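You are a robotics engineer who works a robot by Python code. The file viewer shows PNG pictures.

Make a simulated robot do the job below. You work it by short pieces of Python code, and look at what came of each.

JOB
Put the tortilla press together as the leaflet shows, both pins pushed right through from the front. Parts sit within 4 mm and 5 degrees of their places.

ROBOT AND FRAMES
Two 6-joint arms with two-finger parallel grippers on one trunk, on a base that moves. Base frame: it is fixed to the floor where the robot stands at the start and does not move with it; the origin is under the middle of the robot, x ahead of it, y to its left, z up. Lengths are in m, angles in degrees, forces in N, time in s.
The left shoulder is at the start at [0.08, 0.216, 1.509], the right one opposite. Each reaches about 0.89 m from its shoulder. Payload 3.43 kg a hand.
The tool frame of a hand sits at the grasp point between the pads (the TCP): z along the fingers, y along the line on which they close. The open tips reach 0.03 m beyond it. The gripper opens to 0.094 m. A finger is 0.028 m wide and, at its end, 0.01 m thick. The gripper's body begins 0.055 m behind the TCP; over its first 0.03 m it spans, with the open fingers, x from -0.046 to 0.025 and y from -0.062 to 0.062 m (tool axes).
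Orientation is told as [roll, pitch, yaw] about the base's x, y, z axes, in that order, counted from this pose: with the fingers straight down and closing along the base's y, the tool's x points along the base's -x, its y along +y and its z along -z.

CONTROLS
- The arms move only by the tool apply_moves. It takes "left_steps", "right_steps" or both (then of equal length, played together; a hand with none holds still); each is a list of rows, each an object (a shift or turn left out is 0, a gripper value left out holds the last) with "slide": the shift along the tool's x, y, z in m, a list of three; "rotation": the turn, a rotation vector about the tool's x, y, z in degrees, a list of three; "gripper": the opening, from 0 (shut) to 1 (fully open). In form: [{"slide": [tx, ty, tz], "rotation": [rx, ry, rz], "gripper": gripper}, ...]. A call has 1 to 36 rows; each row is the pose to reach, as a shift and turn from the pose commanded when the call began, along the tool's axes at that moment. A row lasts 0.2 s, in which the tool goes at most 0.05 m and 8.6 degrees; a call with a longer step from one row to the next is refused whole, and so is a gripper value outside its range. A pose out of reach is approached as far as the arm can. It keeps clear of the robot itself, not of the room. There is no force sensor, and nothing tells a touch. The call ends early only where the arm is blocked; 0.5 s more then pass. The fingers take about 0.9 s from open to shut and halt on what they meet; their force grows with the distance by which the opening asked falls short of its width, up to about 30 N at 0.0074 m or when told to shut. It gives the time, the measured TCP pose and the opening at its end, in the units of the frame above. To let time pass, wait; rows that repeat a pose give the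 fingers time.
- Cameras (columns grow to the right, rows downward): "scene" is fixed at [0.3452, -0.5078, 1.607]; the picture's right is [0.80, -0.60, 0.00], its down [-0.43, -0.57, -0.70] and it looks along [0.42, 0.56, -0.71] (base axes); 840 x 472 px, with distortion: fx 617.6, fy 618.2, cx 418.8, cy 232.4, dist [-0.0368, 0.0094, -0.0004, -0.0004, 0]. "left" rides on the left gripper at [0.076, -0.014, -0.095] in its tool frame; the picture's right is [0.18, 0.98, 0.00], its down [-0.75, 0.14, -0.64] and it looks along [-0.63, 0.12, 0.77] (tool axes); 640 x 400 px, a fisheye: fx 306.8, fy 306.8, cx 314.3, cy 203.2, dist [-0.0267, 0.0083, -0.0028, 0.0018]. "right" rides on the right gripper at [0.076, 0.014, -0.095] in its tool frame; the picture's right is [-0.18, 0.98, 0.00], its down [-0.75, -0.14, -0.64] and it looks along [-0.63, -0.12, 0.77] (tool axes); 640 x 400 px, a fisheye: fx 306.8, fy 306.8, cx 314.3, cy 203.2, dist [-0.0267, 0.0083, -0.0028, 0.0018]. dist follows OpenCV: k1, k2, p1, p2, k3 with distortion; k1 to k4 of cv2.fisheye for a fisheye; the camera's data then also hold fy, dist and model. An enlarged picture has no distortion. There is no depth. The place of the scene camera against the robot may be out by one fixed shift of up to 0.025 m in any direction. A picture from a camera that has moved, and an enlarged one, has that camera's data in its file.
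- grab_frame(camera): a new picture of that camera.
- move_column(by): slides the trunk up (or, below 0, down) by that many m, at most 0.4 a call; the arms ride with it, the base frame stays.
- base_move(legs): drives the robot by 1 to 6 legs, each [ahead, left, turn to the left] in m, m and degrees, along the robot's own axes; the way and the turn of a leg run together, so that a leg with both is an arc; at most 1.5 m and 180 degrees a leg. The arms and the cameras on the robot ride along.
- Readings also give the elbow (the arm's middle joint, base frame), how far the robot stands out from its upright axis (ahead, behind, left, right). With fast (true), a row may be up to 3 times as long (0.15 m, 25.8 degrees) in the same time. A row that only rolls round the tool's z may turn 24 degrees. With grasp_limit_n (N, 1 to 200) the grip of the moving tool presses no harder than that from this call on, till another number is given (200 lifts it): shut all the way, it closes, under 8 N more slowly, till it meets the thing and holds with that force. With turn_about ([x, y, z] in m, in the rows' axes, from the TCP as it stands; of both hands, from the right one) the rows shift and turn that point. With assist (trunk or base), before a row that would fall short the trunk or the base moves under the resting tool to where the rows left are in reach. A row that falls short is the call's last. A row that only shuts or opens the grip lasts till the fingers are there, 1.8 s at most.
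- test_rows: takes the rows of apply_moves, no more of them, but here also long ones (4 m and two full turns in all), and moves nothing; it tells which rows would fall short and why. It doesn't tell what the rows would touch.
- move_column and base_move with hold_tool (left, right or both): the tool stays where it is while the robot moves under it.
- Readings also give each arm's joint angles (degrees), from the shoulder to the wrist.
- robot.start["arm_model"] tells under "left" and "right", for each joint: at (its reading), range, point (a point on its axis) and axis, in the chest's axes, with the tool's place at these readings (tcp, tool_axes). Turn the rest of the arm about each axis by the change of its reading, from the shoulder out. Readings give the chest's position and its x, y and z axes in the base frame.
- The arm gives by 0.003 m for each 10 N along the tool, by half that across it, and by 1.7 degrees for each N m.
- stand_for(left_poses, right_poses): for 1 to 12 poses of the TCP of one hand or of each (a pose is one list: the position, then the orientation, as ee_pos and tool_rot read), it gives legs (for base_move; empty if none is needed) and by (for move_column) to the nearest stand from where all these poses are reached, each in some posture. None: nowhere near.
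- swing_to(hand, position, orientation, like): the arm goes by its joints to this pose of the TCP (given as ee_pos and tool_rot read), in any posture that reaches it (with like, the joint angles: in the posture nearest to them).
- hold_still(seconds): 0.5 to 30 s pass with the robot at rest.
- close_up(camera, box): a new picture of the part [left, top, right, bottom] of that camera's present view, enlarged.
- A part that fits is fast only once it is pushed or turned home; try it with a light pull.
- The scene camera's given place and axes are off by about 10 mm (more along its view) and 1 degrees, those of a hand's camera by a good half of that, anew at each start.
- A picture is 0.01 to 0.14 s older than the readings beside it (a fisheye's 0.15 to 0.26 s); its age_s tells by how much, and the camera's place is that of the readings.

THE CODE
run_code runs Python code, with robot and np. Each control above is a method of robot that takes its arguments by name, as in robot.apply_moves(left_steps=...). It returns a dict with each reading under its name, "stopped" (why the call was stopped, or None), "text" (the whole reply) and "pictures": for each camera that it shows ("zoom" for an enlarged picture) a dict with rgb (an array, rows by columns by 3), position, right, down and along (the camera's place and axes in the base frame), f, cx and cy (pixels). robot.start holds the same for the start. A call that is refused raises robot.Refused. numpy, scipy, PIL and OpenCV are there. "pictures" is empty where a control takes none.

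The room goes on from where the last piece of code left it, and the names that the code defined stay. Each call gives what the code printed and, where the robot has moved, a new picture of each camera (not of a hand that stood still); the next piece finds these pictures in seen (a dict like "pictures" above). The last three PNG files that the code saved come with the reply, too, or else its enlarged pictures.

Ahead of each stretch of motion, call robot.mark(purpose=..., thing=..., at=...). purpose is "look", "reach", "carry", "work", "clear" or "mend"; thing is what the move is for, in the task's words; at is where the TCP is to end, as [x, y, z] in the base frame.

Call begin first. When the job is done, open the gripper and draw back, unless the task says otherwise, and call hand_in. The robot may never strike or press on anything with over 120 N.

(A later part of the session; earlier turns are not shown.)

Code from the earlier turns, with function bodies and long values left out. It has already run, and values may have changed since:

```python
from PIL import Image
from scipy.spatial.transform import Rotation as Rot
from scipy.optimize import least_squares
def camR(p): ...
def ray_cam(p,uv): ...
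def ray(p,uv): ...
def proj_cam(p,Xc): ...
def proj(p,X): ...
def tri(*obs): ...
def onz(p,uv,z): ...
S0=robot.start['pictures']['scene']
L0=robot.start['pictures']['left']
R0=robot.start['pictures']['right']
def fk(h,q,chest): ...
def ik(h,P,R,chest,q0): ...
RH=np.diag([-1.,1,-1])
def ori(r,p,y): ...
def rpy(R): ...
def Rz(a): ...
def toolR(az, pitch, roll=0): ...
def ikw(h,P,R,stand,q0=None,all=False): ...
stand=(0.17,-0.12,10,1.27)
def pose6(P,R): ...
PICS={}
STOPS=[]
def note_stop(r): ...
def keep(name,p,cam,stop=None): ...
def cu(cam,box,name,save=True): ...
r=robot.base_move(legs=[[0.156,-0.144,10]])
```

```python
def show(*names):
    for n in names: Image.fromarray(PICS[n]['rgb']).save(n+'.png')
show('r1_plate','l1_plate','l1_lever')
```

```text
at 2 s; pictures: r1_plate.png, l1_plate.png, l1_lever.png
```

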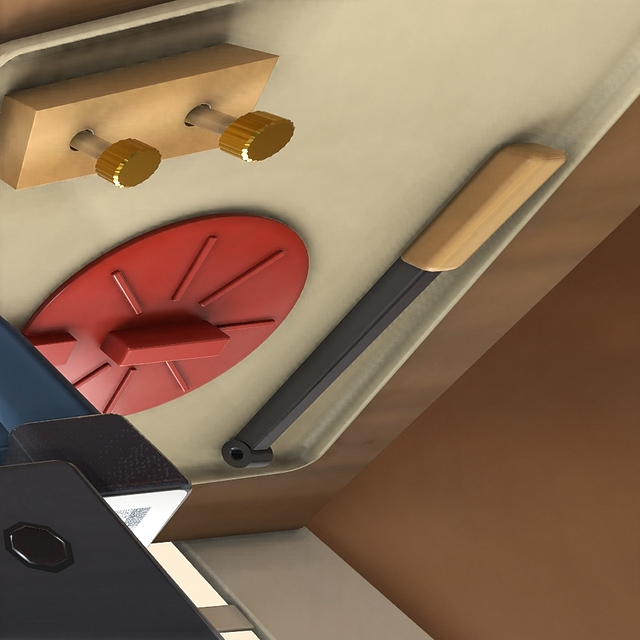

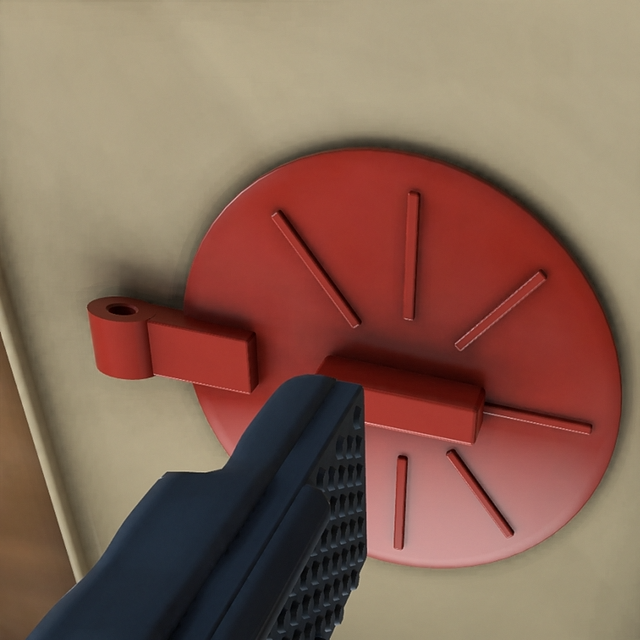

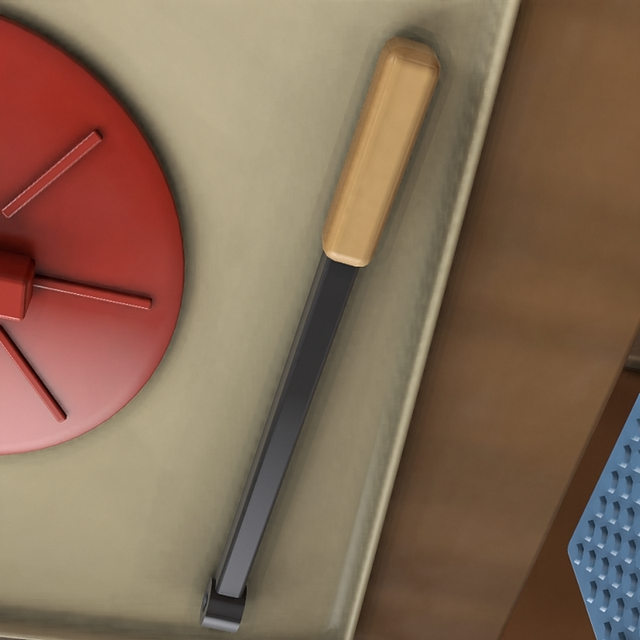

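```python
show('l0_leaf','l1_leaf','r1_leaf')
```

```text
at 2 s; pictures: l0_leaf.png, l1_leaf.png, r1_leaf.png
```

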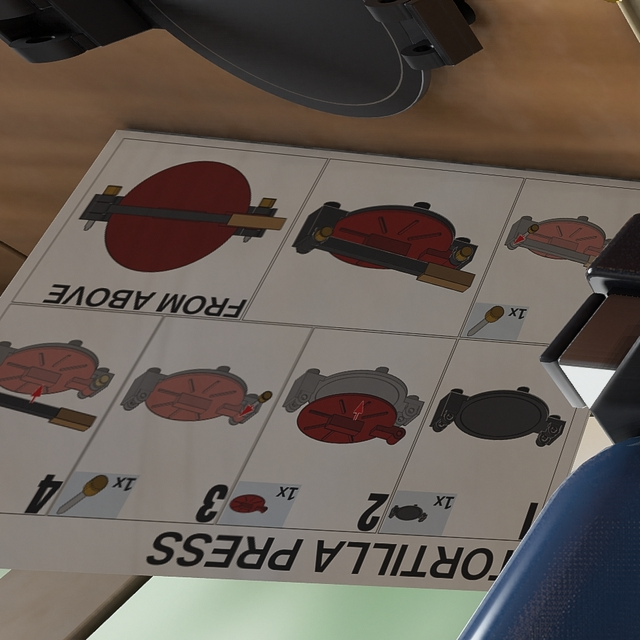

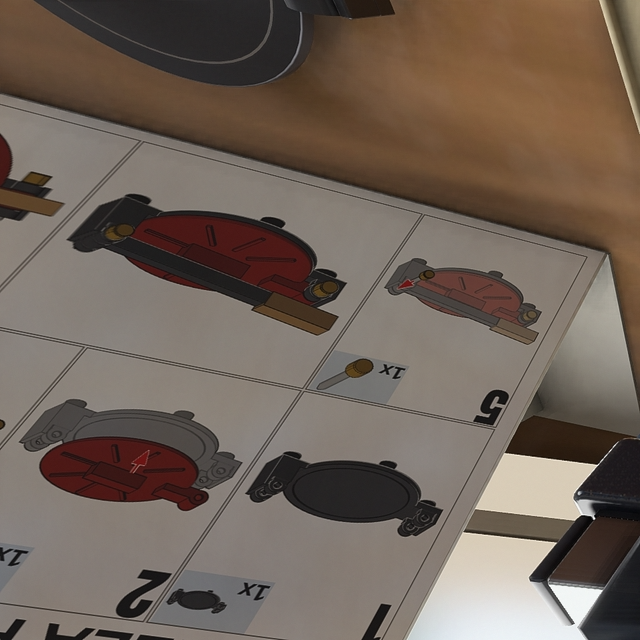

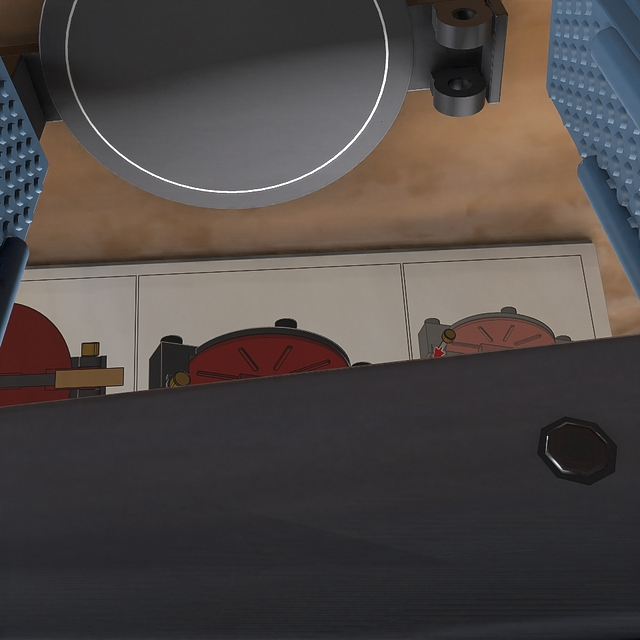

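```python
show('l0_fa','l1_fork','r0_fork')
```

```text
at 2 s; pictures: l0_fa.png, l1_fork.png, r0_fork.png
```

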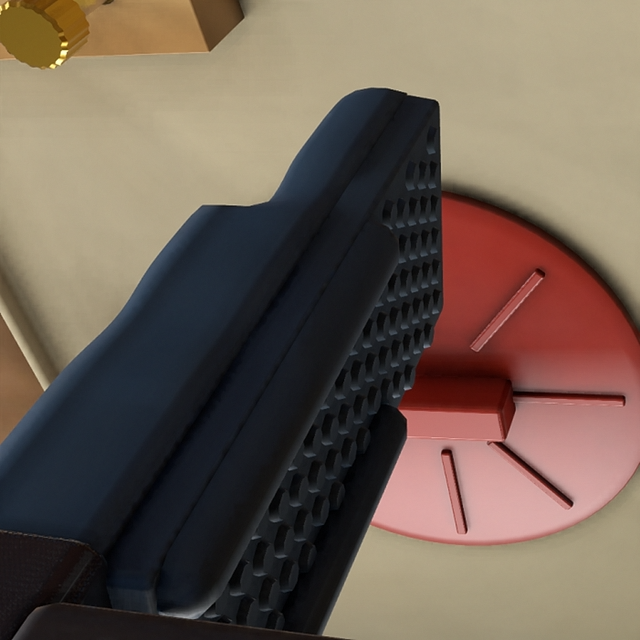

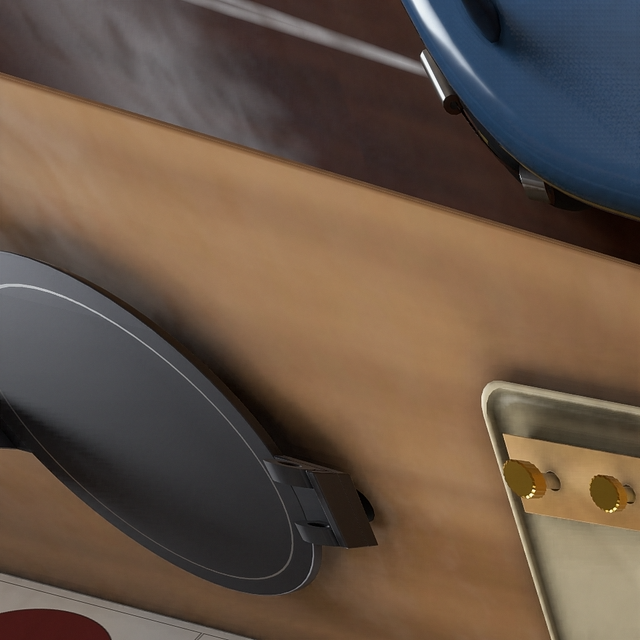

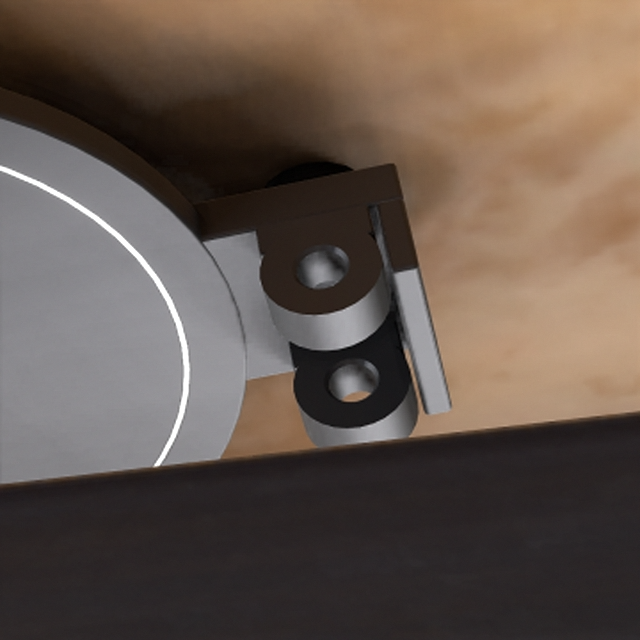

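```python
MT={'left':np.array([0.076,-0.014,-0.095]),'right':np.array([0.076,0.014,-0.095])}
def mountR(h):
    p=robot.start['pictures'][h]
    s=1 if h=='left' else -1
    al=-MT[h]/np.linalg.norm(MT[h])
    return None
for h in('left','right'):
    for i,n in enumerate([h[0].upper()+'0',h+'_1']):
        p=PICS[n];s=STOPS[i];Rt=ori(*s[h+'_tool_rot'])
        print(h,Rt.T@(p['position']-s[h+'_ee_pos']),(Rt.T@camR(p)).T.ravel(), s[h+'_ee_pos'],s[h+'_tool_rot'])
```

```text
left [ 0.0772 -0.0153 -0.0938] [ 0.1815  0.9834 -0.0025 -0.7559  0.1379 -0.64   -0.629   0.1181  0.7684] [0.5581, 0.3107, 1.0848] [0.0, -0.1, 0.1]
left [ 0.0779 -0.0153 -0.095 ] [ 0.1839  0.9829 -0.0013 -0.7538  0.1402 -0.642  -0.6309  0.1191  0.7667] [0.6603, 0.2738, 1.0843] [-0.1, -0.1, 10.1]
right [ 0.0779  0.0129 -0.0945] [-0.1837  0.983   0.0007 -0.7537 -0.1404 -0.642  -0.631  -0.1184  0.7667] [0.444, -0.1266, 1.0331] [0.0, 0.0, 0.0]
right [ 0.0777  0.0139 -0.0963] [-0.1832  0.9831 -0.0005 -0.7542 -0.1409 -0.6413 -0.6305 -0.1171  0.7673] [0.6237, -0.1779, 1.033] [-0.1, -0.1, 10.0]
at 2 s; pictures: none, as the robot has not moved
```

```python
from scipy.sparse import lil_matrix
def nomR(h):
    s=1 if h=='left' else -1
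    M=np.array([[s*0.1834,0.983,0],[-0.7543,s*0.1402,-0.6413],[-0.6304,s*0.1182,0.7673]]).T
    u,_,vt=np.linalg.svd(M);return u@vt
MR={h:nomR(h) for h in MT}
OBS={}  # point -> {pic:(u,v)}
def ob(pt,**kw): OBS.setdefault(pt,{}).update(kw)
ob('LFa',z3=(119,195),l1_leaf=(587,257),r1_leaf=(581,255))
ob('LFb',z3=(281,322),l1_leaf=(422,214),r1_leaf=(402,264),l0_leaf=(523,179))
ob('LFc',z4=(135,227),l1_leaf=(141,142),r1_leaf=(137,276),l0_leaf=(327,159))
ob('LFe',z1=(296,393),z3=(415,70),l1_leaf=(303,389),l0_leaf=(459,338))
ob('LFf',z2=(120,238),z3=(618,204),l1_leaf=(83,346),l0_leaf=(313,327))
ob('LFg',z2=(313,370),l0_leaf=(163,315))
ob('LFh',z1=(459,93),l1_leaf=(144,624),l0_leaf=(381,534))
ob('LFi',z1=(697,228),l0_leaf=(219,524))
ob('LFj',z2=(480,116),l0_leaf=(48,514))
ob('pinA',z9=(336,75),z10=(350,421),r1_pins=(447,382),l1_fork=(605,494))
ob('pinB',z9=(481,172),z10=(172,424),r1_pins=(255,420),l1_fork=(517,477))
ob('C1',z9=(227,175),z10=(469,300),r1_pins=(460,258))
ob('C2',z9=(511,368),z10=(133,313),r1_pins=(106,338),l1_fork=(503,434))
ob('C3',z9=(616,270),r1_pins=(76,453),l1_fork=(525,513))
ob('C1b',z9=(238,246),z10=(506,273),r1_pins=(384,240))
ob('H1f',z7=(315,248),r0_fork=(321,266),r1_fork=(291,231),z13=(472,355))
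ob('H1b',z7=(436,148),r0_fork=(354,380),r1_fork=(276,441),z13=(509,409))
ob('H2f',z8=(364,245),z13=(35,351))
ob('H2b',z8=(446,155),z13=(88,398))
ob('W1f',z7=(256,187),r0_fork=(415,267),r1_fork=(423,231))
ob('W1b',z7=(408,61),r0_fork=(451,412),r1_fork=(398,501))
ob('ra',z14=(254,118),l1_plate=(591,429),z11=(335,326),r1_plate=(273,321))
ob('rb',z14=(423,73),l1_plate=(512,534),z11=(283,429),r1_plate=(187,389))
ob('rc',z14=(554,113),l1_plate=(399,548),z11=(178,454))
ob('re',z14=(373,378),l1_plate=(276,213),r1_pins=(221,575),r1_plate=(117,272))
ob('rf',z14=(236,331),l1_plate=(413,193),r1_pins=(365,523),r1_plate=(214,237))
ob('rg',z14=(180,235),l1_plate=(543,273),z11=(254,202),r1_pins=(466,545),r1_plate=(282,252))
ob('Peye',z14=(597,383),l1_plate=(121,310))
ob('Leye',z15=(691,102),r1_plate=(237,453))
FING=[('l0_fb',(192,83),(0.014,0.047,0.03)),('l0_fb',(110,250),(-0.014,0.047,0.03)),('l0_fa',(438,101),(0.014,-0.047,0.03)),
      ('r0_fa',(395,56),(0.014,-0.047,0.03)),('r0_fa',(475,236),(-0.014,-0.047,0.03)),('r0_fb',(106,100),(0.014,0.047,0.03)),('r0_fb',(94,288),(-0.014,0.047,0.03))]
def tool_meas(h,k):
    s=STOPS[k];P1=np.array(s[h+'_ee_pos']);R1=ori(*s[h+'_tool_rot'])
    p=next((p for p in PICS.values() if p['cam']==h and p['stop']==k),None)
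    if p is None: return P1,R1
    R2=camR(p)@MR[h].T;P2=p['position']-R2@MT[h]
    R=Rot.from_matrix(np.stack([R1,R2])).mean().as_matrix()
    return (P1+P2)/2,R
def rv(v): return Rot.from_rotvec(v).as_matrix()
CAL={'scene':np.zeros(6),'left':np.zeros(6),'right':np.zeros(6)};DP={};PT={}
def tool_true(h,k,DPx=None):
    P,R=tool_meas(h,k);d=(DP if DPx is None else DPx).get((h,k),np.zeros(6))
    return P+d[:3],rv(d[3:])@R
def campose(p,cal=None,dp=None,tm=None):
    cal=CAL if cal is None else cal;dp=DP if dp is None else dp
    c=p['cam'];d=cal[c]
    if c=='scene': return S0['position']+d[:3],camR(S0)@rv(d[3:])
    P,R=tm[(c,p['stop'])] if tm else tool_meas(c,p['stop'])
    e=dp.get((c,p['stop']),np.zeros(6));P=P+e[:3];R=rv(e[3:])@R
    return P+R@(MT[c]+d[:3]),R@MR[c]@rv(d[3:])
def cp(name):
    p=dict(PICS[name]);o,R=campose(p);p['position']=o;p['right'],p['down'],p['along']=R.T;return p
def BA(verbose=True,fsig=0.0006):
    pts=[k for k in OBS if len(OBS[k])>=2]
    st=sorted({(PICS[n]['cam'],PICS[n]['stop']) for k in pts for n in OBS[k] if PICS[n]['cam']!='scene'})
    tm={s:tool_meas(*s) for s in st}
    X0=[PT[k] if k in PT else tri(*[(cp(n),uv) for n,uv in OBS[k].items()])[0] for k in pts]
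    x0=np.r_[CAL['scene'],CAL['left'],CAL['right'],np.zeros(3),np.ravel([DP.get(s,np.zeros(6)) for s in st]),np.ravel(X0)]
    ol=[(i,n,ray_cam(PICS[n],uv)) for i,k in enumerate(pts) for n,uv in OBS[k].items()]
    fl=[(n,ray_cam(PICS[n],uv),np.array(X)) for n,uv,X in FING]
    def unpack(x):
        cal={'scene':x[:6],'left':x[6:12],'right':x[12:18]}
        dp={s:x[21+6*i:27+6*i] for i,s in enumerate(st)}
        return cal,x[18:21],dp,x[21+6*len(st):].reshape(-1,3)
    def res(x,info=False):
        cal,fo,dp,X=unpack(x);r=[];cache={};inf=[]
        for i,n,d in ol:
            p=PICS[n];key=(p['cam'],p['stop'] if p['cam']!='scene' else 0)
            if key not in cache: cache[key]=campose(p,cal,dp,tm)
            o,R=cache[key];v=(X[i]-o)@R;L=np.linalg.norm(v)
            e=(v/L-d);sig=np.hypot(1.3/p['f']*d[2]**1.5,0.00025/L)
            r.append(e/sig);inf.append((pts[i],n,np.linalg.norm(e)*L*1000,np.linalg.norm(e)/sig))
        for n,d,Xf in fl:
            c=PICS[n]['cam'];Xf=Xf+np.sign(Xf)*fo
            v=(Xf-MT[c]-cal[c][:3])@(MR[c]@rv(cal[c][3:]));L=np.linalg.norm(v);e=v/L-d
            r.append(e*L/0.0003);inf.append(('fing',n,np.linalg.norm(e)*L*1000,np.linalg.norm(e)*L/0.0003))
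        if info: return inf
        r.append(fo/np.array([fsig,0.001,fsig]))
        r.append(cal['scene']/np.r_[[0.014]*3,[np.radians(0.8)]*3])
        for h in MT: r.append(cal[h]/np.r_[[0.004]*3,[np.radians(0.5)]*3])
        for s in st: r.append(dp[s]/np.r_[[0.0008]*3,[np.radians(0.08)]*3])
        return np.concatenate(r)
    s=least_squares(res,x0,x_scale=0.001,loss='soft_l1',f_scale=2.0)
    cal,fo,dp,X=unpack(s.x);CAL.update(cal);DP.update(dp);PT.update(dict(zip(pts,X)))
    if verbose:
        C=np.linalg.inv(s.jac.T@s.jac);sd=np.sqrt(np.diag(C))
        for i,c in enumerate(('scene','left','right')): print(c,cal[c][:3]*1000,np.degrees(cal[c][3:]),'sd',(sd[6*i:6*i+3]*1000).round(1),np.degrees(sd[6*i+3:6*i+6]).round(2))
        print('finger off',fo*1000,'cost',s.cost,len(ol))
        for k in st: print(k,(dp[k][:3]*1000).round(1),np.degrees(dp[k][3:]).round(2))
        print('worst',[(a,b,round(c,2),round(d,1)) for a,b,c,d in sorted(res(s.x,True),key=lambda t:-t[3])[:8]])
BA()
for k,v in PT.items(): print(k,v)
```

```text
scene [-2.9548 21.4577 -9.1424] [0.8323 0.2858 0.7676] sd [3.8 2.9 3.5] [0.22 0.25 0.2 ]
left [ 0.9116 -0.776  -5.0468] [-0.3443 -0.3576 -0.4185] sd [1.3 0.6 2. ] [0.27 0.18 0.12]
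right [-3.9802 -4.7627  2.731 ] [-0.5094  0.2154 -0.0508] sd [1.3 0.6 1.9] [0.28 0.2  0.12]
finger off [-0.2388  1.0259  0.0221] cost 30.87278737326686 95
('left', 0) [-1.2  0.6  0.8] [-0.05 -0.04  0.03]
('left', 1) [ 0.8 -0.9 -0.6] [ 0.03  0.05 -0.03]
('right', 0) [0.2 0.4 0.2] [ 0.01 -0.02  0.01]
('right', 1) [-0.  -0.2 -0.3] [-0.01  0.    0.01]
worst [('C1b', 'z9', np.float64(0.91), np.float64(2.2)), ('LFh', 'l0_leaf', np.float64(1.3), np.float64(1.8)), ('LFh', 'l1_leaf', np.float64(0.83), np.float64(1.5)), ('C3', 'l1_fork', np.float64(0.99), np.float64(1.2)), ('LFh', 'z1', np.float64(0.65), np.float64(1.2)), ('pinB', 'z9', np.float64(0.48), np.float64(1.2)), ('C1b', 'r1_pins', np.float64(0.49), np.float64(1.2)), ('H1f', 'z7', np.float64(0.4), np.float64(1.2))]
LFa [ 0.8593 -0.0008  0.8117]
LFb [ 0.8647 -0.1012  0.8127]
LFc [ 0.8732 -0.2516  0.8131]
LFe [ 0.9299 -0.0961  0.9258]
LFf [ 0.9363 -0.1976  0.9267]
LFg [ 0.9419 -0.2981  0.9264]
LFh [ 0.996  -0.0913  1.0394]
LFi [ 1.0022 -0.1916  1.0382]
LFj [ 1.0073 -0.2931  1.0383]
pinA [0.6343 0.1122 0.8711]
pinB [0.6449 0.0633 0.871 ]
C1 [0.6095 0.1315 0.8332]
C2 [0.6319 0.035  0.8331]
C3 [0.6702 0.0441 0.8331]
C1b [0.6092 0.1312 0.8059]
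H1f [ 0.6976 -0.0981  0.8373]
H1b [ 0.7303 -0.0945  0.8371]
H2f [ 0.7233 -0.2961  0.8631]
H2b [ 0.7496 -0.2931  0.8636]
W1f [ 0.6957 -0.0824  0.8417]
W1b [ 0.7374 -0.0774  0.8414]
ra [0.7672 0.268  0.8134]
rb [0.8248 0.251  0.8137]
rc [0.8484 0.2078 0.8133]
re [0.7302 0.1445 0.8136]
rf [0.7071 0.1872 0.8142]
rg [0.717 0.235 0.814]
Peye [0.7819 0.0971 0.8175]
Leye [0.8898 0.3316 0.8162]
at 2 s; pictures: none, as the robot has not moved
```

```python
from scipy.spatial.transform import Slerp
from scipy.interpolate import CubicSpline, PchipInterpolator
CUR={}
def upd(r,pics=True):
    k=note_stop(r)
    for c,p in r.get('pictures',{}).items():
        if c in('left','right','scene'): keep(f'{c}_{k}',p,c)
    s=STOPS[k]
    print('stop',k,'t',s['time_s'],'stopped',s['stopped'])
    for h in MT: print(' ',h,s[h+'_ee_pos'],s[h+'_tool_rot'],'open',s[h+'_opening'],s[h+'_joint angles'])
    return k
def cur(h): return tool_true(h,len(STOPS)-1)
def stand_now():
    s=STOPS[-1];return (s['chest position'][0],s['chest position'][1],s['robot x, y, heading'][2],s['chest position'][2])
def path(h,wps,vmax=0.04,wmax=7.5,n=None,g0=None,start=None):
    """wps: list of (P,R) via poses; smooth path, eased at both ends. returns list of (P,R)"""
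    P0,R0=cur(h) if start is None else start
    Ps=[P0]+[np.array(w[0],float) for w in wps];Rs=[R0]+[w[1] for w in wps]
    seg=[max(np.linalg.norm(Ps[i+1]-Ps[i])/vmax,np.degrees(Rot.from_matrix(Rs[i+1]@Rs[i].T).magnitude())/wmax,1e-3) for i in range(len(wps))]
    t=np.r_[0,np.cumsum(seg)]
    f=PchipInterpolator(t,np.array(Ps)) if len(Ps)>2 else (lambda s:Ps[0]+(Ps[1]-Ps[0])*s/t[-1])
    sl=Slerp(t,Rot.from_matrix(np.array(Rs)))
    N=n or max(2,int(np.ceil(t[-1]))+2)
    w=np.minimum(1,np.minimum(np.arange(1,N+1),np.arange(N,0,-1))/2.5);s=np.cumsum(w)/w.sum()*t[-1]
    return [(np.array(f(min(x,t[-1]))),sl(min(x,t[-1])).as_matrix()) for x in s]
def rows(h,poses,grip=None,start=None):
    P0,R0=cur(h) if start is None else start;out=[]
    for i,(P,R) in enumerate(poses):
        d={'slide':(R0.T@(P-P0)).tolist(),'rotation':np.degrees(Rot.from_matrix(R0.T@R).as_rotvec()).tolist()}
        if grip is not None:
            g=grip[i] if hasattr(grip,'__len__') else grip
            if g is not None: d['gripper']=float(g)
        out.append(d)
    return out
def chk(h,poses,stand=None,q=None):
    stand=stand or stand_now();q=np.array(STOPS[-1][h+'_joint angles']) if q is None else q;Q=[];E=[]
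    for P,R in poses:
        q,e=ikw(h,P,R,stand,q0=q);Q.append(q);E.append(e)
    Q=np.array(Q);print(h,len(poses),'rows; ik err',round(max(E),2),'min',Q.min(0).round(0),'max',Q.max(0).round(0),'end',Q[-1].round(0));return Q
# plate frame from rib ends
ribs={'ra':0,'rb':-45,'rc':-90,'re':135,'rf':90,'rg':45}
def fit_plate():
    def res(x): return np.ravel([PT[k][:2]-(x[:2]+x[3]*np.array([np.cos(np.radians(x[2]+a)),np.sin(np.radians(x[2]+a))])) for k,a in ribs.items()])
    s=least_squares(res,[0.78,0.2,98,0.07]);print('plate',s.x,np.abs(s.fun).max());return s.x
pl=fit_plate()
print('base yaw',np.degrees(np.arctan2(*(PT['H1b']-PT['H1f'])[[1,0]])),np.degrees(np.arctan2(*(PT['H2b']-PT['H2f'])[[1,0]])))
pL=path('left',[((pl[0],pl[1],1.10),toolR(pl[2],0))],n=15)
pR=path('right',[((0.54,-0.37,1.14),toolR(40,32))],n=15)
chk('left',pL);chk('right',pR)
print(robot.test_rows(left_steps=rows('left',pL),right_steps=rows('right',pR))['text'])
```

```text
plate [ 0.7767  0.1965 97.1842  0.0713] 0.005241211544641994
base yaw 6.279932242397178 6.488508719589342
left 15 rows; ik err 0.0 min [  -0.   25.    0.   65.    0. -114.   -8.] max [  11.   41.    0.   89.    0. -105.   87.] end [  -0.   41.    0.   65.    0. -105.   87.]
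right 15 rows; ik err 0.0 min [ -13.  -17.    0.  110.   -0. -113.  -55.] max [  43.    4.    0.  144.   33. -107.   12.] end [  43.  -16.    0.  144.   33. -113.  -55.]
right hand would fall short: row 13, 14, 15 (row 13: the arm would meet the robot's body; short by 0.006 m and 1.0 degrees; no clear posture reaches the last pose from here; it does with the base -0.071 m ahead and 0.071 to the left; with assist the robot looks for a place from which the rows are in reach)
at 2 s; pictures: scene
```

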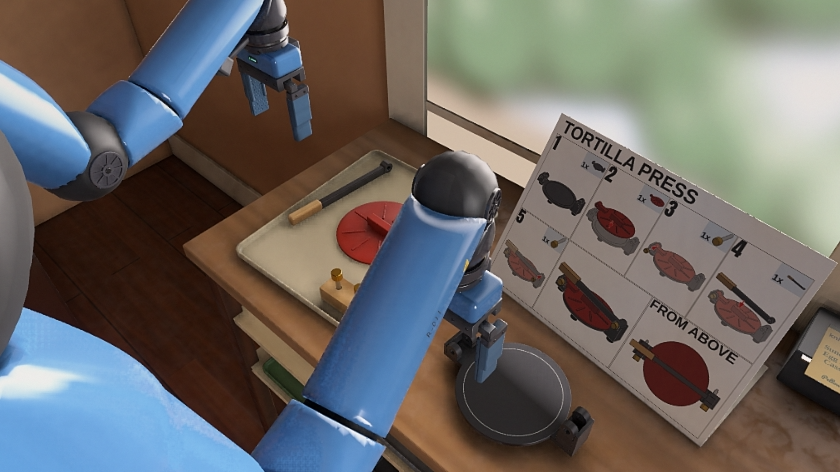

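```python
pl=np.array([*((PT['rc']+PT['rf'])/2)[:2],98.3])
pL=path('left',[((pl[0],pl[1],1.10),toolR(pl[2],0))],n=15)
for P,az,pt in [((0.585,-0.35,1.13),40,30),((0.60,-0.36,1.13),35,30)]:
    pR=path('right',[(P,toolR(az,pt))],n=15);chk('right',pR)
    print(robot.test_rows(left_steps=rows('left',pL),right_steps=rows('right',pR))['text'])
# later poses, shifted up by the coming column move
st=stand_now()
for nm,P,R in [('pre2',(0.635,-0.306,0.875+.21),toolR(6.4,60,180)),('pre1',(0.61,-0.108,0.85+.21),toolR(6.4,60,180)),('pick',(0.63,0.06,0.89+.21),toolR(20,30))]:
    print(nm,ikw('right',P,R,st),robot.stand_for(right_poses=[pose6(P,R)])['text'])
```

```text
right 15 rows; ik err 0.0 min [ -13.  -11.    0.  110.   -0. -112.  -48.] max [  32.    4.    0.  138.   28. -107.   12.] end [  32.  -11.    0.  138.   28. -109.  -48.]
every row is in reach
right 15 rows; ik err 0.0 min [ -13.  -10.    0.  110.   -0. -112.  -44.] max [  31.    4.    0.  137.   26. -106.   12.] end [  31.   -9.    0.  137.   26. -108.  -44.]
every row is in reach
pre2 [array([ 10., -29.,   0., 128.,   8., -40., 171.])] legs: []
by: 0.0
pre1 [array([ -42.,  -17.,    0.,  115.,  -47.,  -59., -124.]), array([-42., -17.,   0., 115., 133.,  59.,  56.])] legs: []
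by: 0.0
pick [array([-44.,  16.,   0., 101., -16., -91.,  30.]), array([ -44.,   16.,    0.,  101.,  164.,   91., -150.])] legs: []
by: 0.0
at 2 s; pictures: scene
```

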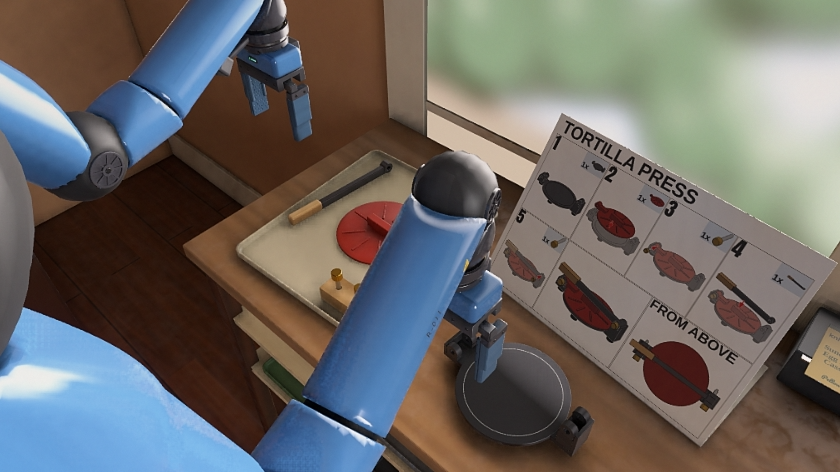

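```python
pR=path('right',[((0.585,-0.35,1.13),toolR(40,30))],n=15)
robot.mark(purpose='reach',thing='top plate of the tortilla press',at=[float(pl[0]),float(pl[1]),1.10])
r=robot.apply_moves(left_steps=rows('left',pL),right_steps=rows('right',pR));upd(r)
def box_at(cam,X,half):
    k=len(STOPS)-1
    nm=f'{cam}_{k}'
    if nm not in PICS: keep(nm,robot.grab_frame(camera=cam)['pictures'][cam],cam)
    p=cp(nm);uv=proj(p,X);H,W=p['rgb'].shape[:2]
    c=(uv.min(0)+uv.max(0))/2;hw=(uv.max(0)-uv.min(0))/2+half
    b=np.r_[c-hw,c+hw];b=np.clip(b,0,[W,H,W,H]);return b
def zoom(cam,X,half,name,save=True):
    b=box_at(cam,np.array(X),half);print(name,b.round(0))
    if b[2]-b[0]<8 or b[3]-b[1]<8: print('  out of view');return None
    return cu(cam,b,name,save)
for cam in('left','right'):
    p=cp(f'{cam}_{len(STOPS)-1}');print(cam,{k:proj(p,PT[k])[0].round(0) for k in('pinA','pinB','H1f','H2f','ra','rf','rc','Peye','Leye','LFa')})
```

```text
stop 2 t 6.1 stopped None
  left [0.778, 0.1971, 1.1001] [0.1, 0.1, 98.2] open 0.094 [0.1, 40.6, 0.0, 64.8, 0.0, -105.6, 88.1]
  right [0.5881, -0.3507, 1.1306] [0.5, -30.0, 39.6] open 0.0939 [31.3, -11.0, 0.0, 138.0, 27.8, -109.3, -47.7]
Traceback (most recent call last):
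  File "code17", line 17, in <module>
    p=cp(f'{cam}_{len(STOPS)-1}');print(cam,{k:proj(p,PT[k])[0].round(0) for k in('pinA','pinB','H1f','H2f','ra','rf','rc','Peye','Leye','LFa')})
  File "code14", line 61, in cp
    p=dict(PICS[name]);o,R=campose(p);p['position']=o;p['right'],p['down'],p['along']=R.T;return p
           ~~~~^^^^^^
KeyError: 'left_2'
at 6 s; pictures: scene, right, left
```

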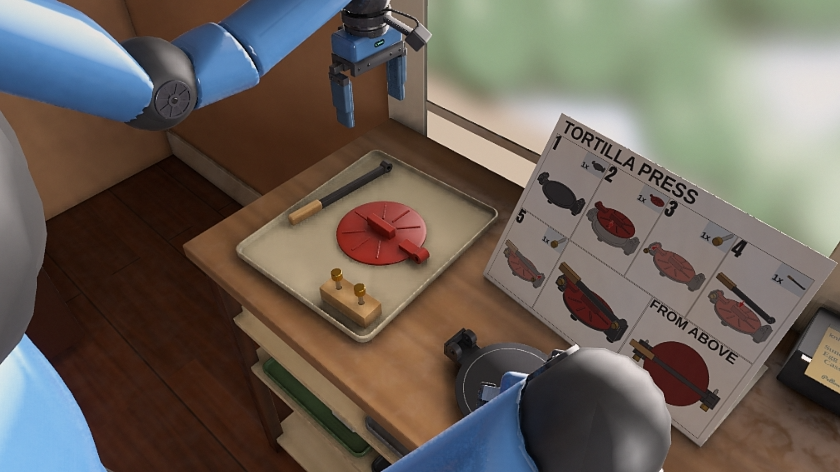

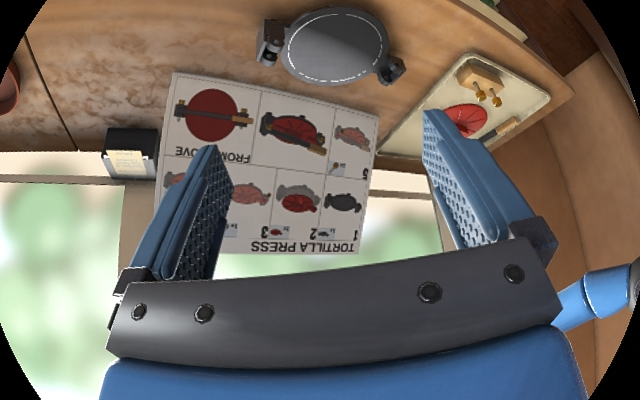

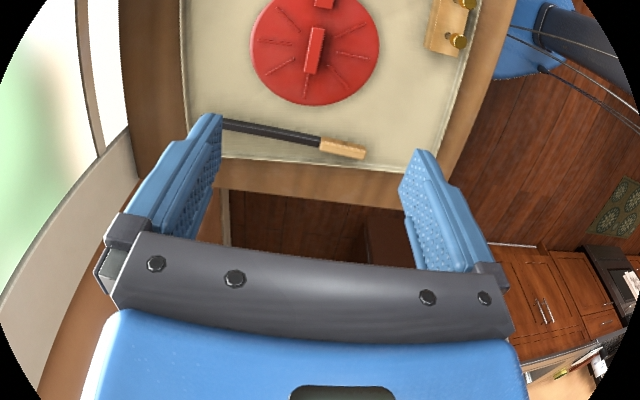

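```python
def sync():
    k=len(STOPS)-1
    for c in('left','right','scene'):
        if f'{c}_{k}' not in PICS: keep(f'{c}_{k}',robot.grab_frame(camera=c)['pictures'][c],c)
sync()
cu('left',[250,0,385,110],'l2_plate');cu('left',[415,0,490,65],'l2_pins');cu('left',[215,100,375,175],'l2_lever')
cu('right',[250,0,410,100],'r2_base',False);cu('right',[160,60,390,260],'r2_leaf',False);cu('right',[445,50,525,140],'r2_pins',False);
```

```text
at 6 s; pictures: l2_plate.png, l2_pins.png, l2_lever.png
```

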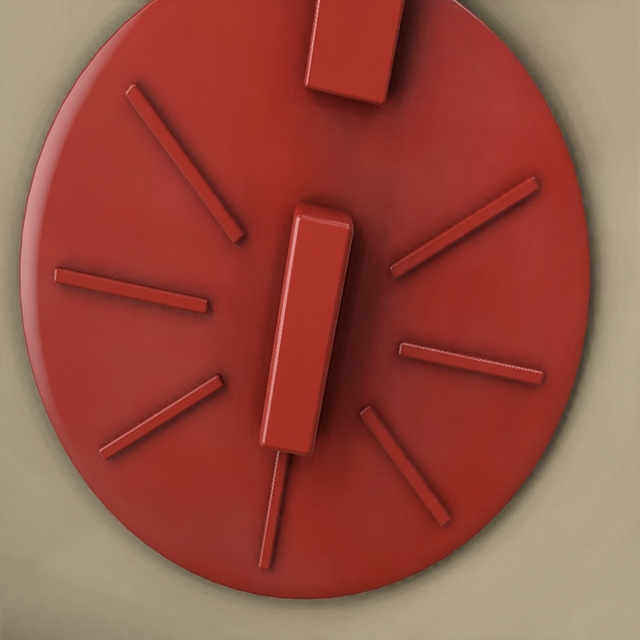

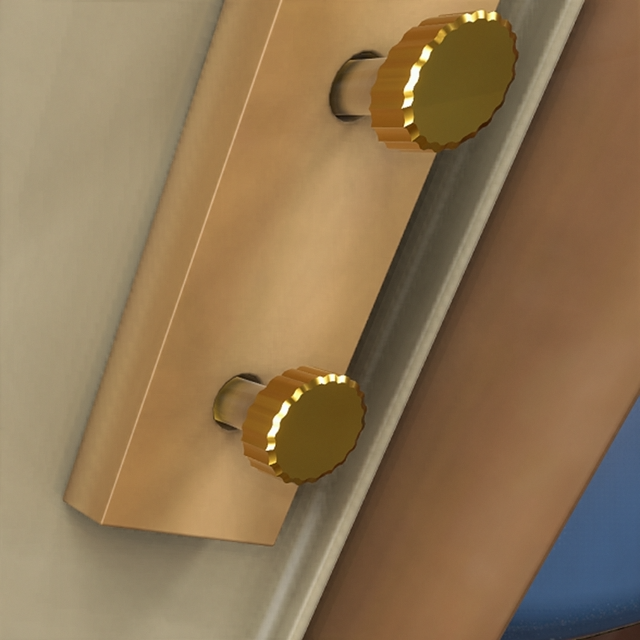

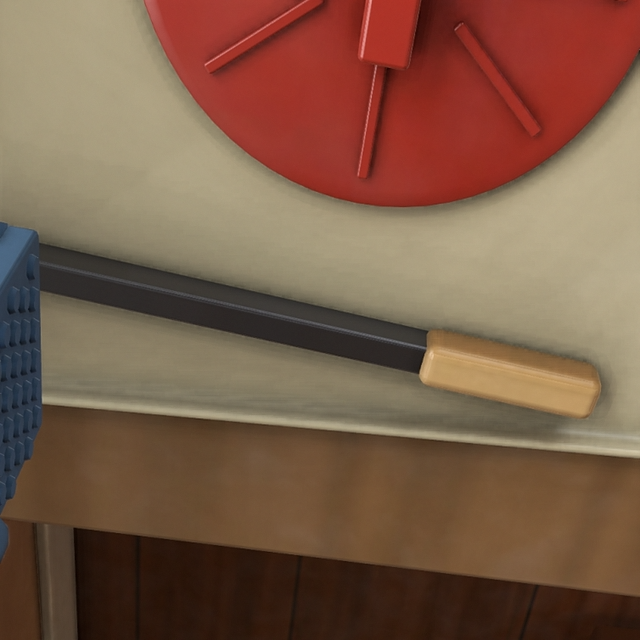

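```python
show('r2_base','r2_leaf','r2_pins')
```

```text
at 6 s; pictures: r2_base.png, r2_leaf.png, r2_pins.png
```

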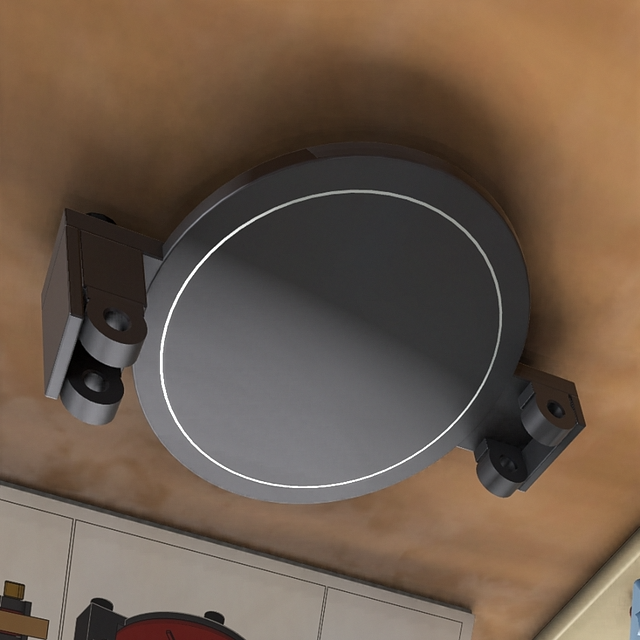

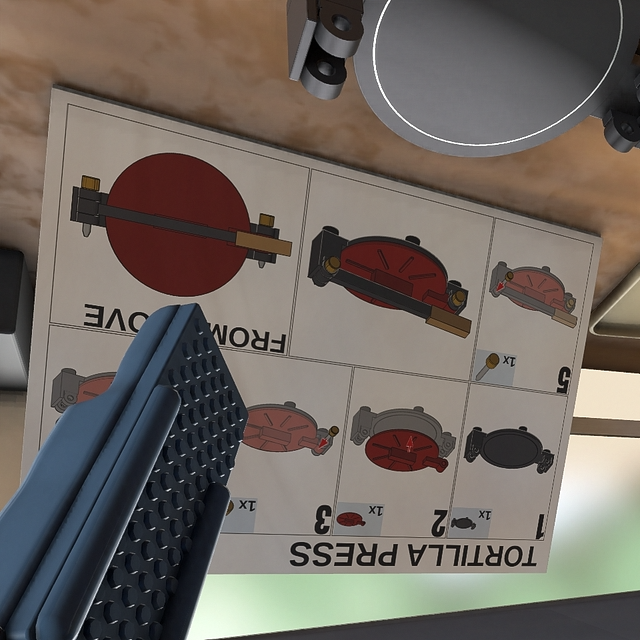

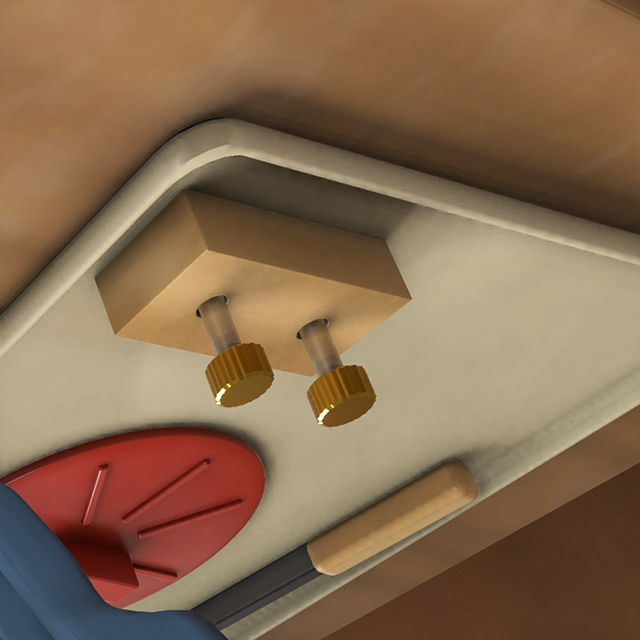

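```python
ob('re',l2_plate=(536,183),r2_pins=(105,468));ob('rf',l2_plate=(543,378),r2_pins=(208,463));ob('rg',l2_plate=(446,522),r2_pins=(241,503))
ob('ra',l2_plate=(264,568));ob('rb',l2_plate=(102,455));ob('rc',l2_plate=(56,274));ob('rd',l2_plate=(130,89),z14=(618,203))
ob('K_nb',l2_plate=(297,215),z14=(475,211));ob('K_nf',l2_plate=(351,223),z14=(446,235))
ob('K_fb',l2_plate=(261,444),z14=(352,129),l1_plate=(474,442));ob('K_ff',l2_plate=(311,451),z14=(322,149),l1_plate=(478,406))
ob('Gb',l2_plate=(306,85),z14=(541,271),l1_plate=(251,393));ob('Gf',l2_plate=(383,101),z14=(496,304),l1_plate=(248,338))
ob('pinA',l2_pins=(319,428),r2_pins=(346,409));ob('pinB',l2_pins=(462,81),r2_pins=(244,388))
ob('C1',l2_pins=(275,544),r2_pins=(411,298));ob('C4',l2_pins=(103,523),z10=(517,435));ob('C2',r2_pins=(208,249));ob('C3',r2_pins=(115,335))
ob('C4b',l2_pins=(64,501),z10=(552,403));ob('C1b',r2_pins=(385,239));ob('C2b',r2_pins=(187,190),z9=(516,436),r1_pins=(60,317),z10=(191,286))
ob('H1f',r2_base=(555,409));ob('H1b',r2_base=(508,464));ob('H2f',r2_base=(118,321));ob('H2b',r2_base=(94,381))
ob('W1f',r2_base=(585,425));ob('W2f',r2_base=(70,316),z8=(441,292));ob('W2b',r2_base=(45,397),z8=(549,172));ob('F2',r2_base=(65,209),z8=(397,418))
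ob('LFa',r2_leaf=(590,243));ob('LFb',r2_leaf=(494,218));ob('LFc',r2_leaf=(310,169));ob('LFd',r2_leaf=(67,104),l0_leaf=(123,139))
ob('LFe',r2_leaf=(470,381));ob('LFf',r2_leaf=(352,366));ob('LFh',r2_leaf=(448,537));ob('LFi',r2_leaf=(334,535))
BA()
for k,v in PT.items(): print(k,v)
```

```text
scene [ 0.637  21.0172 -8.1945] [0.6917 0.2294 0.8012] sd [2.4 1.9 2.3] [0.16 0.13 0.13]
left [-0.2462 -0.9288 -3.0172] [-0.4579 -0.219  -0.4537] sd [0.9 0.5 1.2] [0.17 0.12 0.1 ]
right [-5.1057 -4.792   4.2796] [-0.5008  0.1857 -0.1259] sd [0.8 0.4 1.2] [0.16 0.12 0.1 ]
finger off [-0.4622  0.2905 -0.2491] cost 56.88769824733362 159
('left', 0) [-1.   0.5  0.7] [-0.07 -0.02  0.02]
('left', 1) [ 1.4 -1.5 -0.5] [ 0.03  0.05 -0.05]
('left', 2) [-0.5  0.8  0.1] [0.03 0.02 0.03]
('right', 0) [0.3 0.4 0.3] [ 0.01 -0.02  0.01]
('right', 1) [ 0.9 -0.5 -0.3] [-0.01 -0.   -0.04]
('right', 2) [-0.9 -0.1 -0.3] [-0.04 -0.02  0.05]
worst [('LFa', 'r2_leaf', np.float64(2.31), np.float64(2.1)), ('C2b', 'r2_pins', np.float64(0.97), np.float64(2.1)), ('K_ff', 'l1_plate', np.float64(1.07), np.float64(2.0)), ('C1b', 'z9', np.float64(0.83), np.float64(2.0)), ('K_ff', 'z14', np.float64(0.94), np.float64(1.9)), ('LFh', 'l0_leaf', np.float64(1.38), np.float64(1.9)), ('LFh', 'l1_leaf', np.float64(0.98), np.float64(1.8)), ('C2b', 'z9', np.float64(0.69), np.float64(1.7))]
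LFa [ 0.8629 -0.0008  0.8081]
LFb [ 0.8681 -0.1013  0.8095]
LFc [ 0.877  -0.2521  0.8097]
LFe [ 0.9334 -0.0962  0.923 ]
LFf [ 0.94   -0.198   0.9237]
LFg [ 0.9458 -0.2986  0.9234]
LFh [ 0.9995 -0.0913  1.0369]
LFi [ 1.0058 -0.1917  1.0359]
LFj [ 1.0113 -0.2935  1.0358]
pinA [0.6366 0.1124 0.8686]
pinB [0.6475 0.0636 0.8683]
C1 [0.6117 0.1319 0.8307]
C2 [0.6343 0.0353 0.8307]
C3 [0.6727 0.0443 0.8305]
C1b [0.6114 0.1316 0.8031]
H1f [ 0.7005 -0.0981  0.8341]
H1b [ 0.7333 -0.0945  0.8341]
H2f [ 0.7266 -0.2965  0.8601]
H2b [ 0.7532 -0.2938  0.8603]
W1f [ 0.6987 -0.0823  0.8383]
W1b [ 0.7405 -0.0773  0.8382]
ra [0.77   0.2688 0.8104]
rb [0.828  0.2518 0.8105]
rc [0.8514 0.2084 0.8103]
re [0.7327 0.1447 0.8112]
rf [0.7095 0.1874 0.8117]
rg [0.7196 0.2356 0.8111]
Peye [0.7847 0.0973 0.8146]
Leye [0.8919 0.3311 0.814 ]
rd [0.8415 0.1606 0.8101]
K_nb [0.7918 0.1706 0.8285]
K_nf [0.7779 0.1675 0.8286]
K_fb [0.7834 0.2282 0.8269]
K_ff [0.7691 0.2255 0.8273]
Gb [0.7984 0.1447 0.8177]
Gf [0.7784 0.1415 0.8172]
C4 [0.6501 0.1407 0.8312]
C4b [0.65   0.1411 0.8038]
C2b [0.634  0.0356 0.8037]
W2f [ 0.7275 -0.3138  0.8668]
W2b [ 0.7629 -0.3098  0.8663]
F2 [ 0.728  -0.3139  0.8141]
LFd [ 0.8865 -0.4029  0.8092]
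at 6 s; pictures: none, as the robot has not moved
```

```python
robot.mark(purpose='reach',thing='top plate of the tortilla press',at=[0.78,0.198,0.89])
r=robot.move_column(by=-0.21);upd(r);sync()
cu('left',[200,60,420,260],'l3_plate');cu('right',[200,120,440,270],'r3_base');cu('scene',[320,130,450,275],'s3_plate');
```

```text
stop 3 t 9.2 stopped None
  left [0.777, 0.1961, 0.8902] [0.1, 0.1, 98.2] open 0.094 [0.1, 40.5, 0.0, 64.5, 0.0, -105.2, 88.0]
  right [0.5862, -0.3514, 0.9186] [0.3, -30.0, 39.7] open 0.0939 [31.3, -11.2, 0.0, 137.8, 27.8, -109.0, -47.8]
at 9 s; pictures: scene, right, left, l3_plate.png, r3_base.png, s3_plate.png
```

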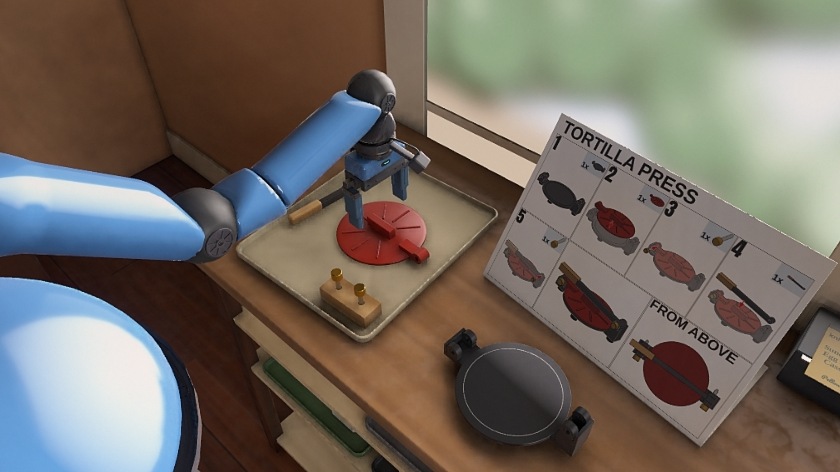

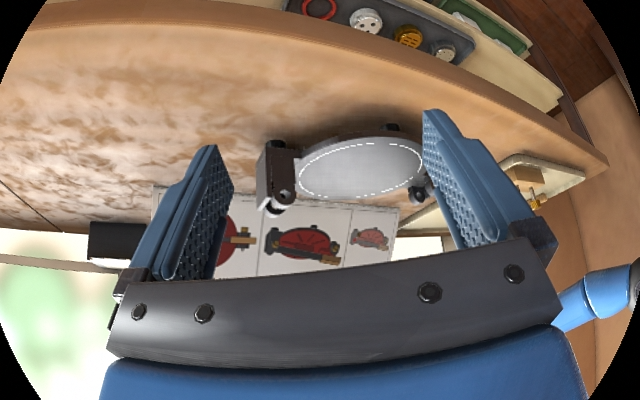

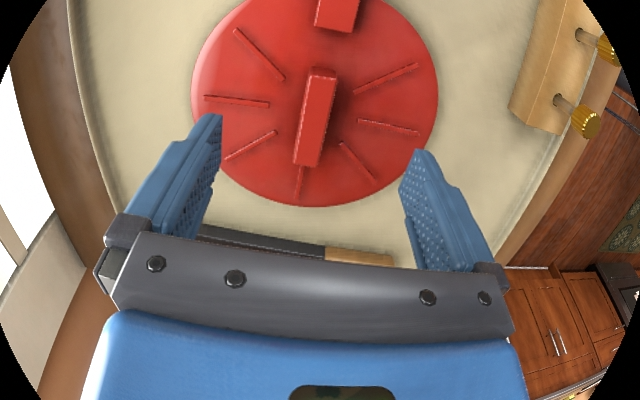

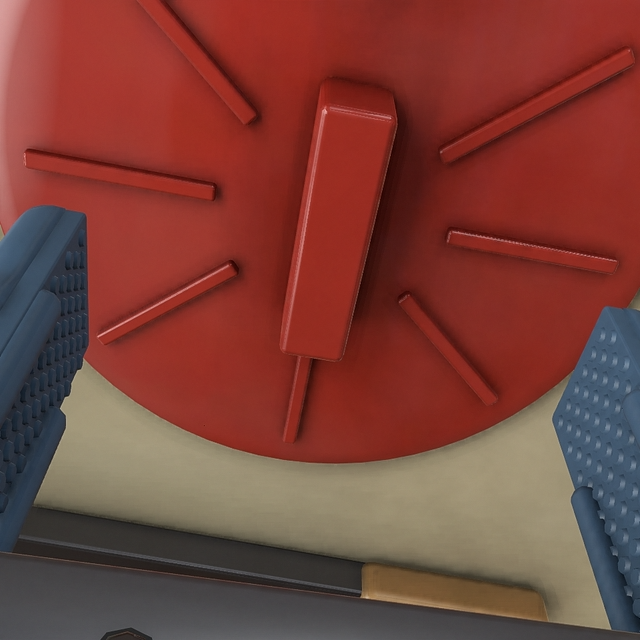

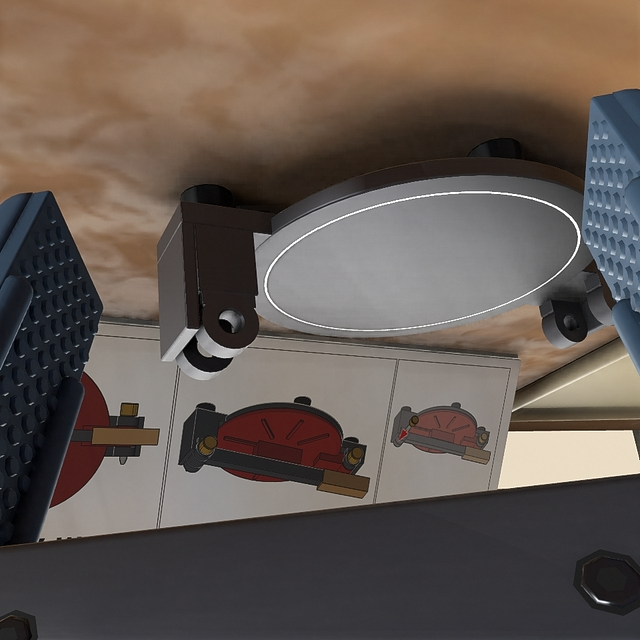

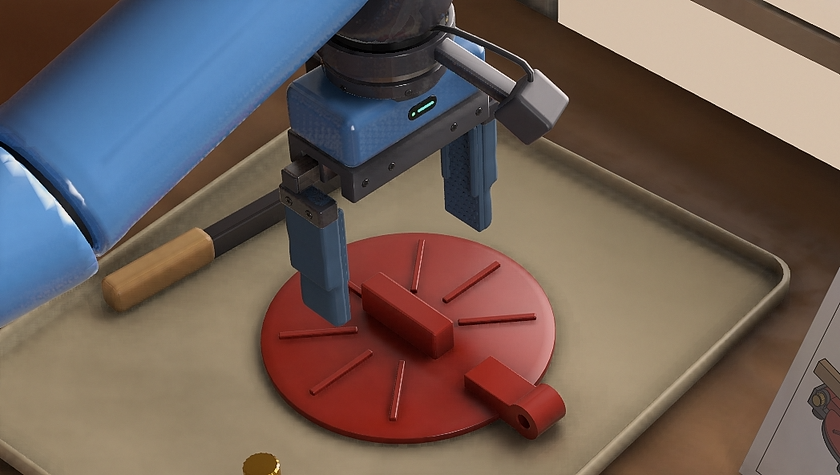

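```python
ob('re',l3_plate=(631,57));ob('rf',l3_plate=(616,267));ob('rg',l3_plate=(492,402));ob('ra',l3_plate=(289,442));ob('rb',l3_plate=(102,340));ob('rc',l3_plate=(26,159))
ob('K_nb',l3_plate=(324,108));ob('K_nf',l3_plate=(395,119));ob('K_fb',l3_plate=(282,351));ob('K_ff',l3_plate=(342,359))
OBS['K_ff'].pop('l1_plate')
ob('H2f',r3_base=(231,322));ob('H1b',r3_base=(571,323));ob('W2f',r3_base=(188,327));ob('W2b',r3_base=(163,361));ob('F2',r3_base=(181,202));ob('LFb',r3_base=(397,360));ob('LFa',r3_base=(510,367))
OBS['LFa'].pop('r2_leaf')
cu('left',[495,0,625,150],'l3_pins');cu('right',[250,135,310,220],'r3_post');cu('scene',[440,320,600,462],'s3_base');
BA()
for k in ['rc','rf','ra','Peye','K_nb','K_nf','K_fb','K_ff','H1f','H1b','H2f','H2b','pinA','pinB']: print(k,PT[k])
```

```text
scene [ 0.6716 21.0538 -8.7161] [0.7006 0.2109 0.8099] sd [2.3 1.6 2.1] [0.13 0.12 0.12]
left [-0.1954 -1.0005 -3.3149] [-0.4195 -0.214  -0.4403] sd [0.8 0.4 1.1] [0.14 0.11 0.09]
right [-4.9067 -4.7275  4.0157] [-0.5157  0.1681 -0.1127] sd [0.7 0.4 1.1] [0.14 0.1  0.1 ]
finger off [-0.4345  0.3884 -0.2484] cost 55.75714222555937 174
('left', 0) [-1.1  0.3  0.7] [-0.08 -0.01  0.01]
('left', 1) [ 1.2 -1.7 -0.6] [ 0.02  0.05 -0.04]
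('left', 2) [-1.2  0.7 -0.2] [0.03 0.04 0.05]
('left', 3) [1.  0.5 0.4] [ 0.01 -0.   -0.02]
('right', 0) [0.1 0.4 0.1] [ 0.01 -0.01  0.01]
('right', 1) [ 0.7 -0.4 -0.4] [-0.01  0.01 -0.02]
('right', 2) [-1.2  0.2 -0.5] [-0.04 -0.    0.04]
('right', 3) [ 0.2 -0.5  0.5] [ 0.03 -0.03 -0.01]
worst [('C2b', 'r2_pins', np.float64(0.96), np.float64(2.0)), ('C1b', 'z9', np.float64(0.79), np.float64(1.9)), ('LFh', 'l0_leaf', np.float64(1.34), np.float64(1.8)), ('LFh', 'l1_leaf', np.float64(0.97), np.float64(1.8)), ('C2b', 'z9', np.float64(0.65), np.float64(1.6)), ('C2b', 'r1_pins', np.float64(0.66), np.float64(1.4)), ('pinB', 'z9', np.float64(0.56), np.float64(1.4)), ('C3', 'l1_fork', np.float64(1.1), np.float64(1.4))]
rc [0.8506 0.208  0.8107]
rf [0.709  0.1871 0.812 ]
ra [0.7694 0.2684 0.8108]
Peye [0.7841 0.0971 0.8149]
K_nb [0.7911 0.1701 0.829 ]
K_nf [0.7772 0.1672 0.8291]
K_fb [0.7827 0.2278 0.8274]
K_ff [0.7684 0.224  0.8296]
H1f [ 0.7    -0.0982  0.8345]
H1b [ 0.7327 -0.0946  0.8344]
H2f [ 0.726  -0.2965  0.8606]
H2b [ 0.7525 -0.2937  0.8607]
pinA [0.6361 0.1121 0.8689]
pinB [0.647  0.0633 0.8687]
at 9 s; pictures: l3_pins.png, r3_post.png, s3_base.png
```

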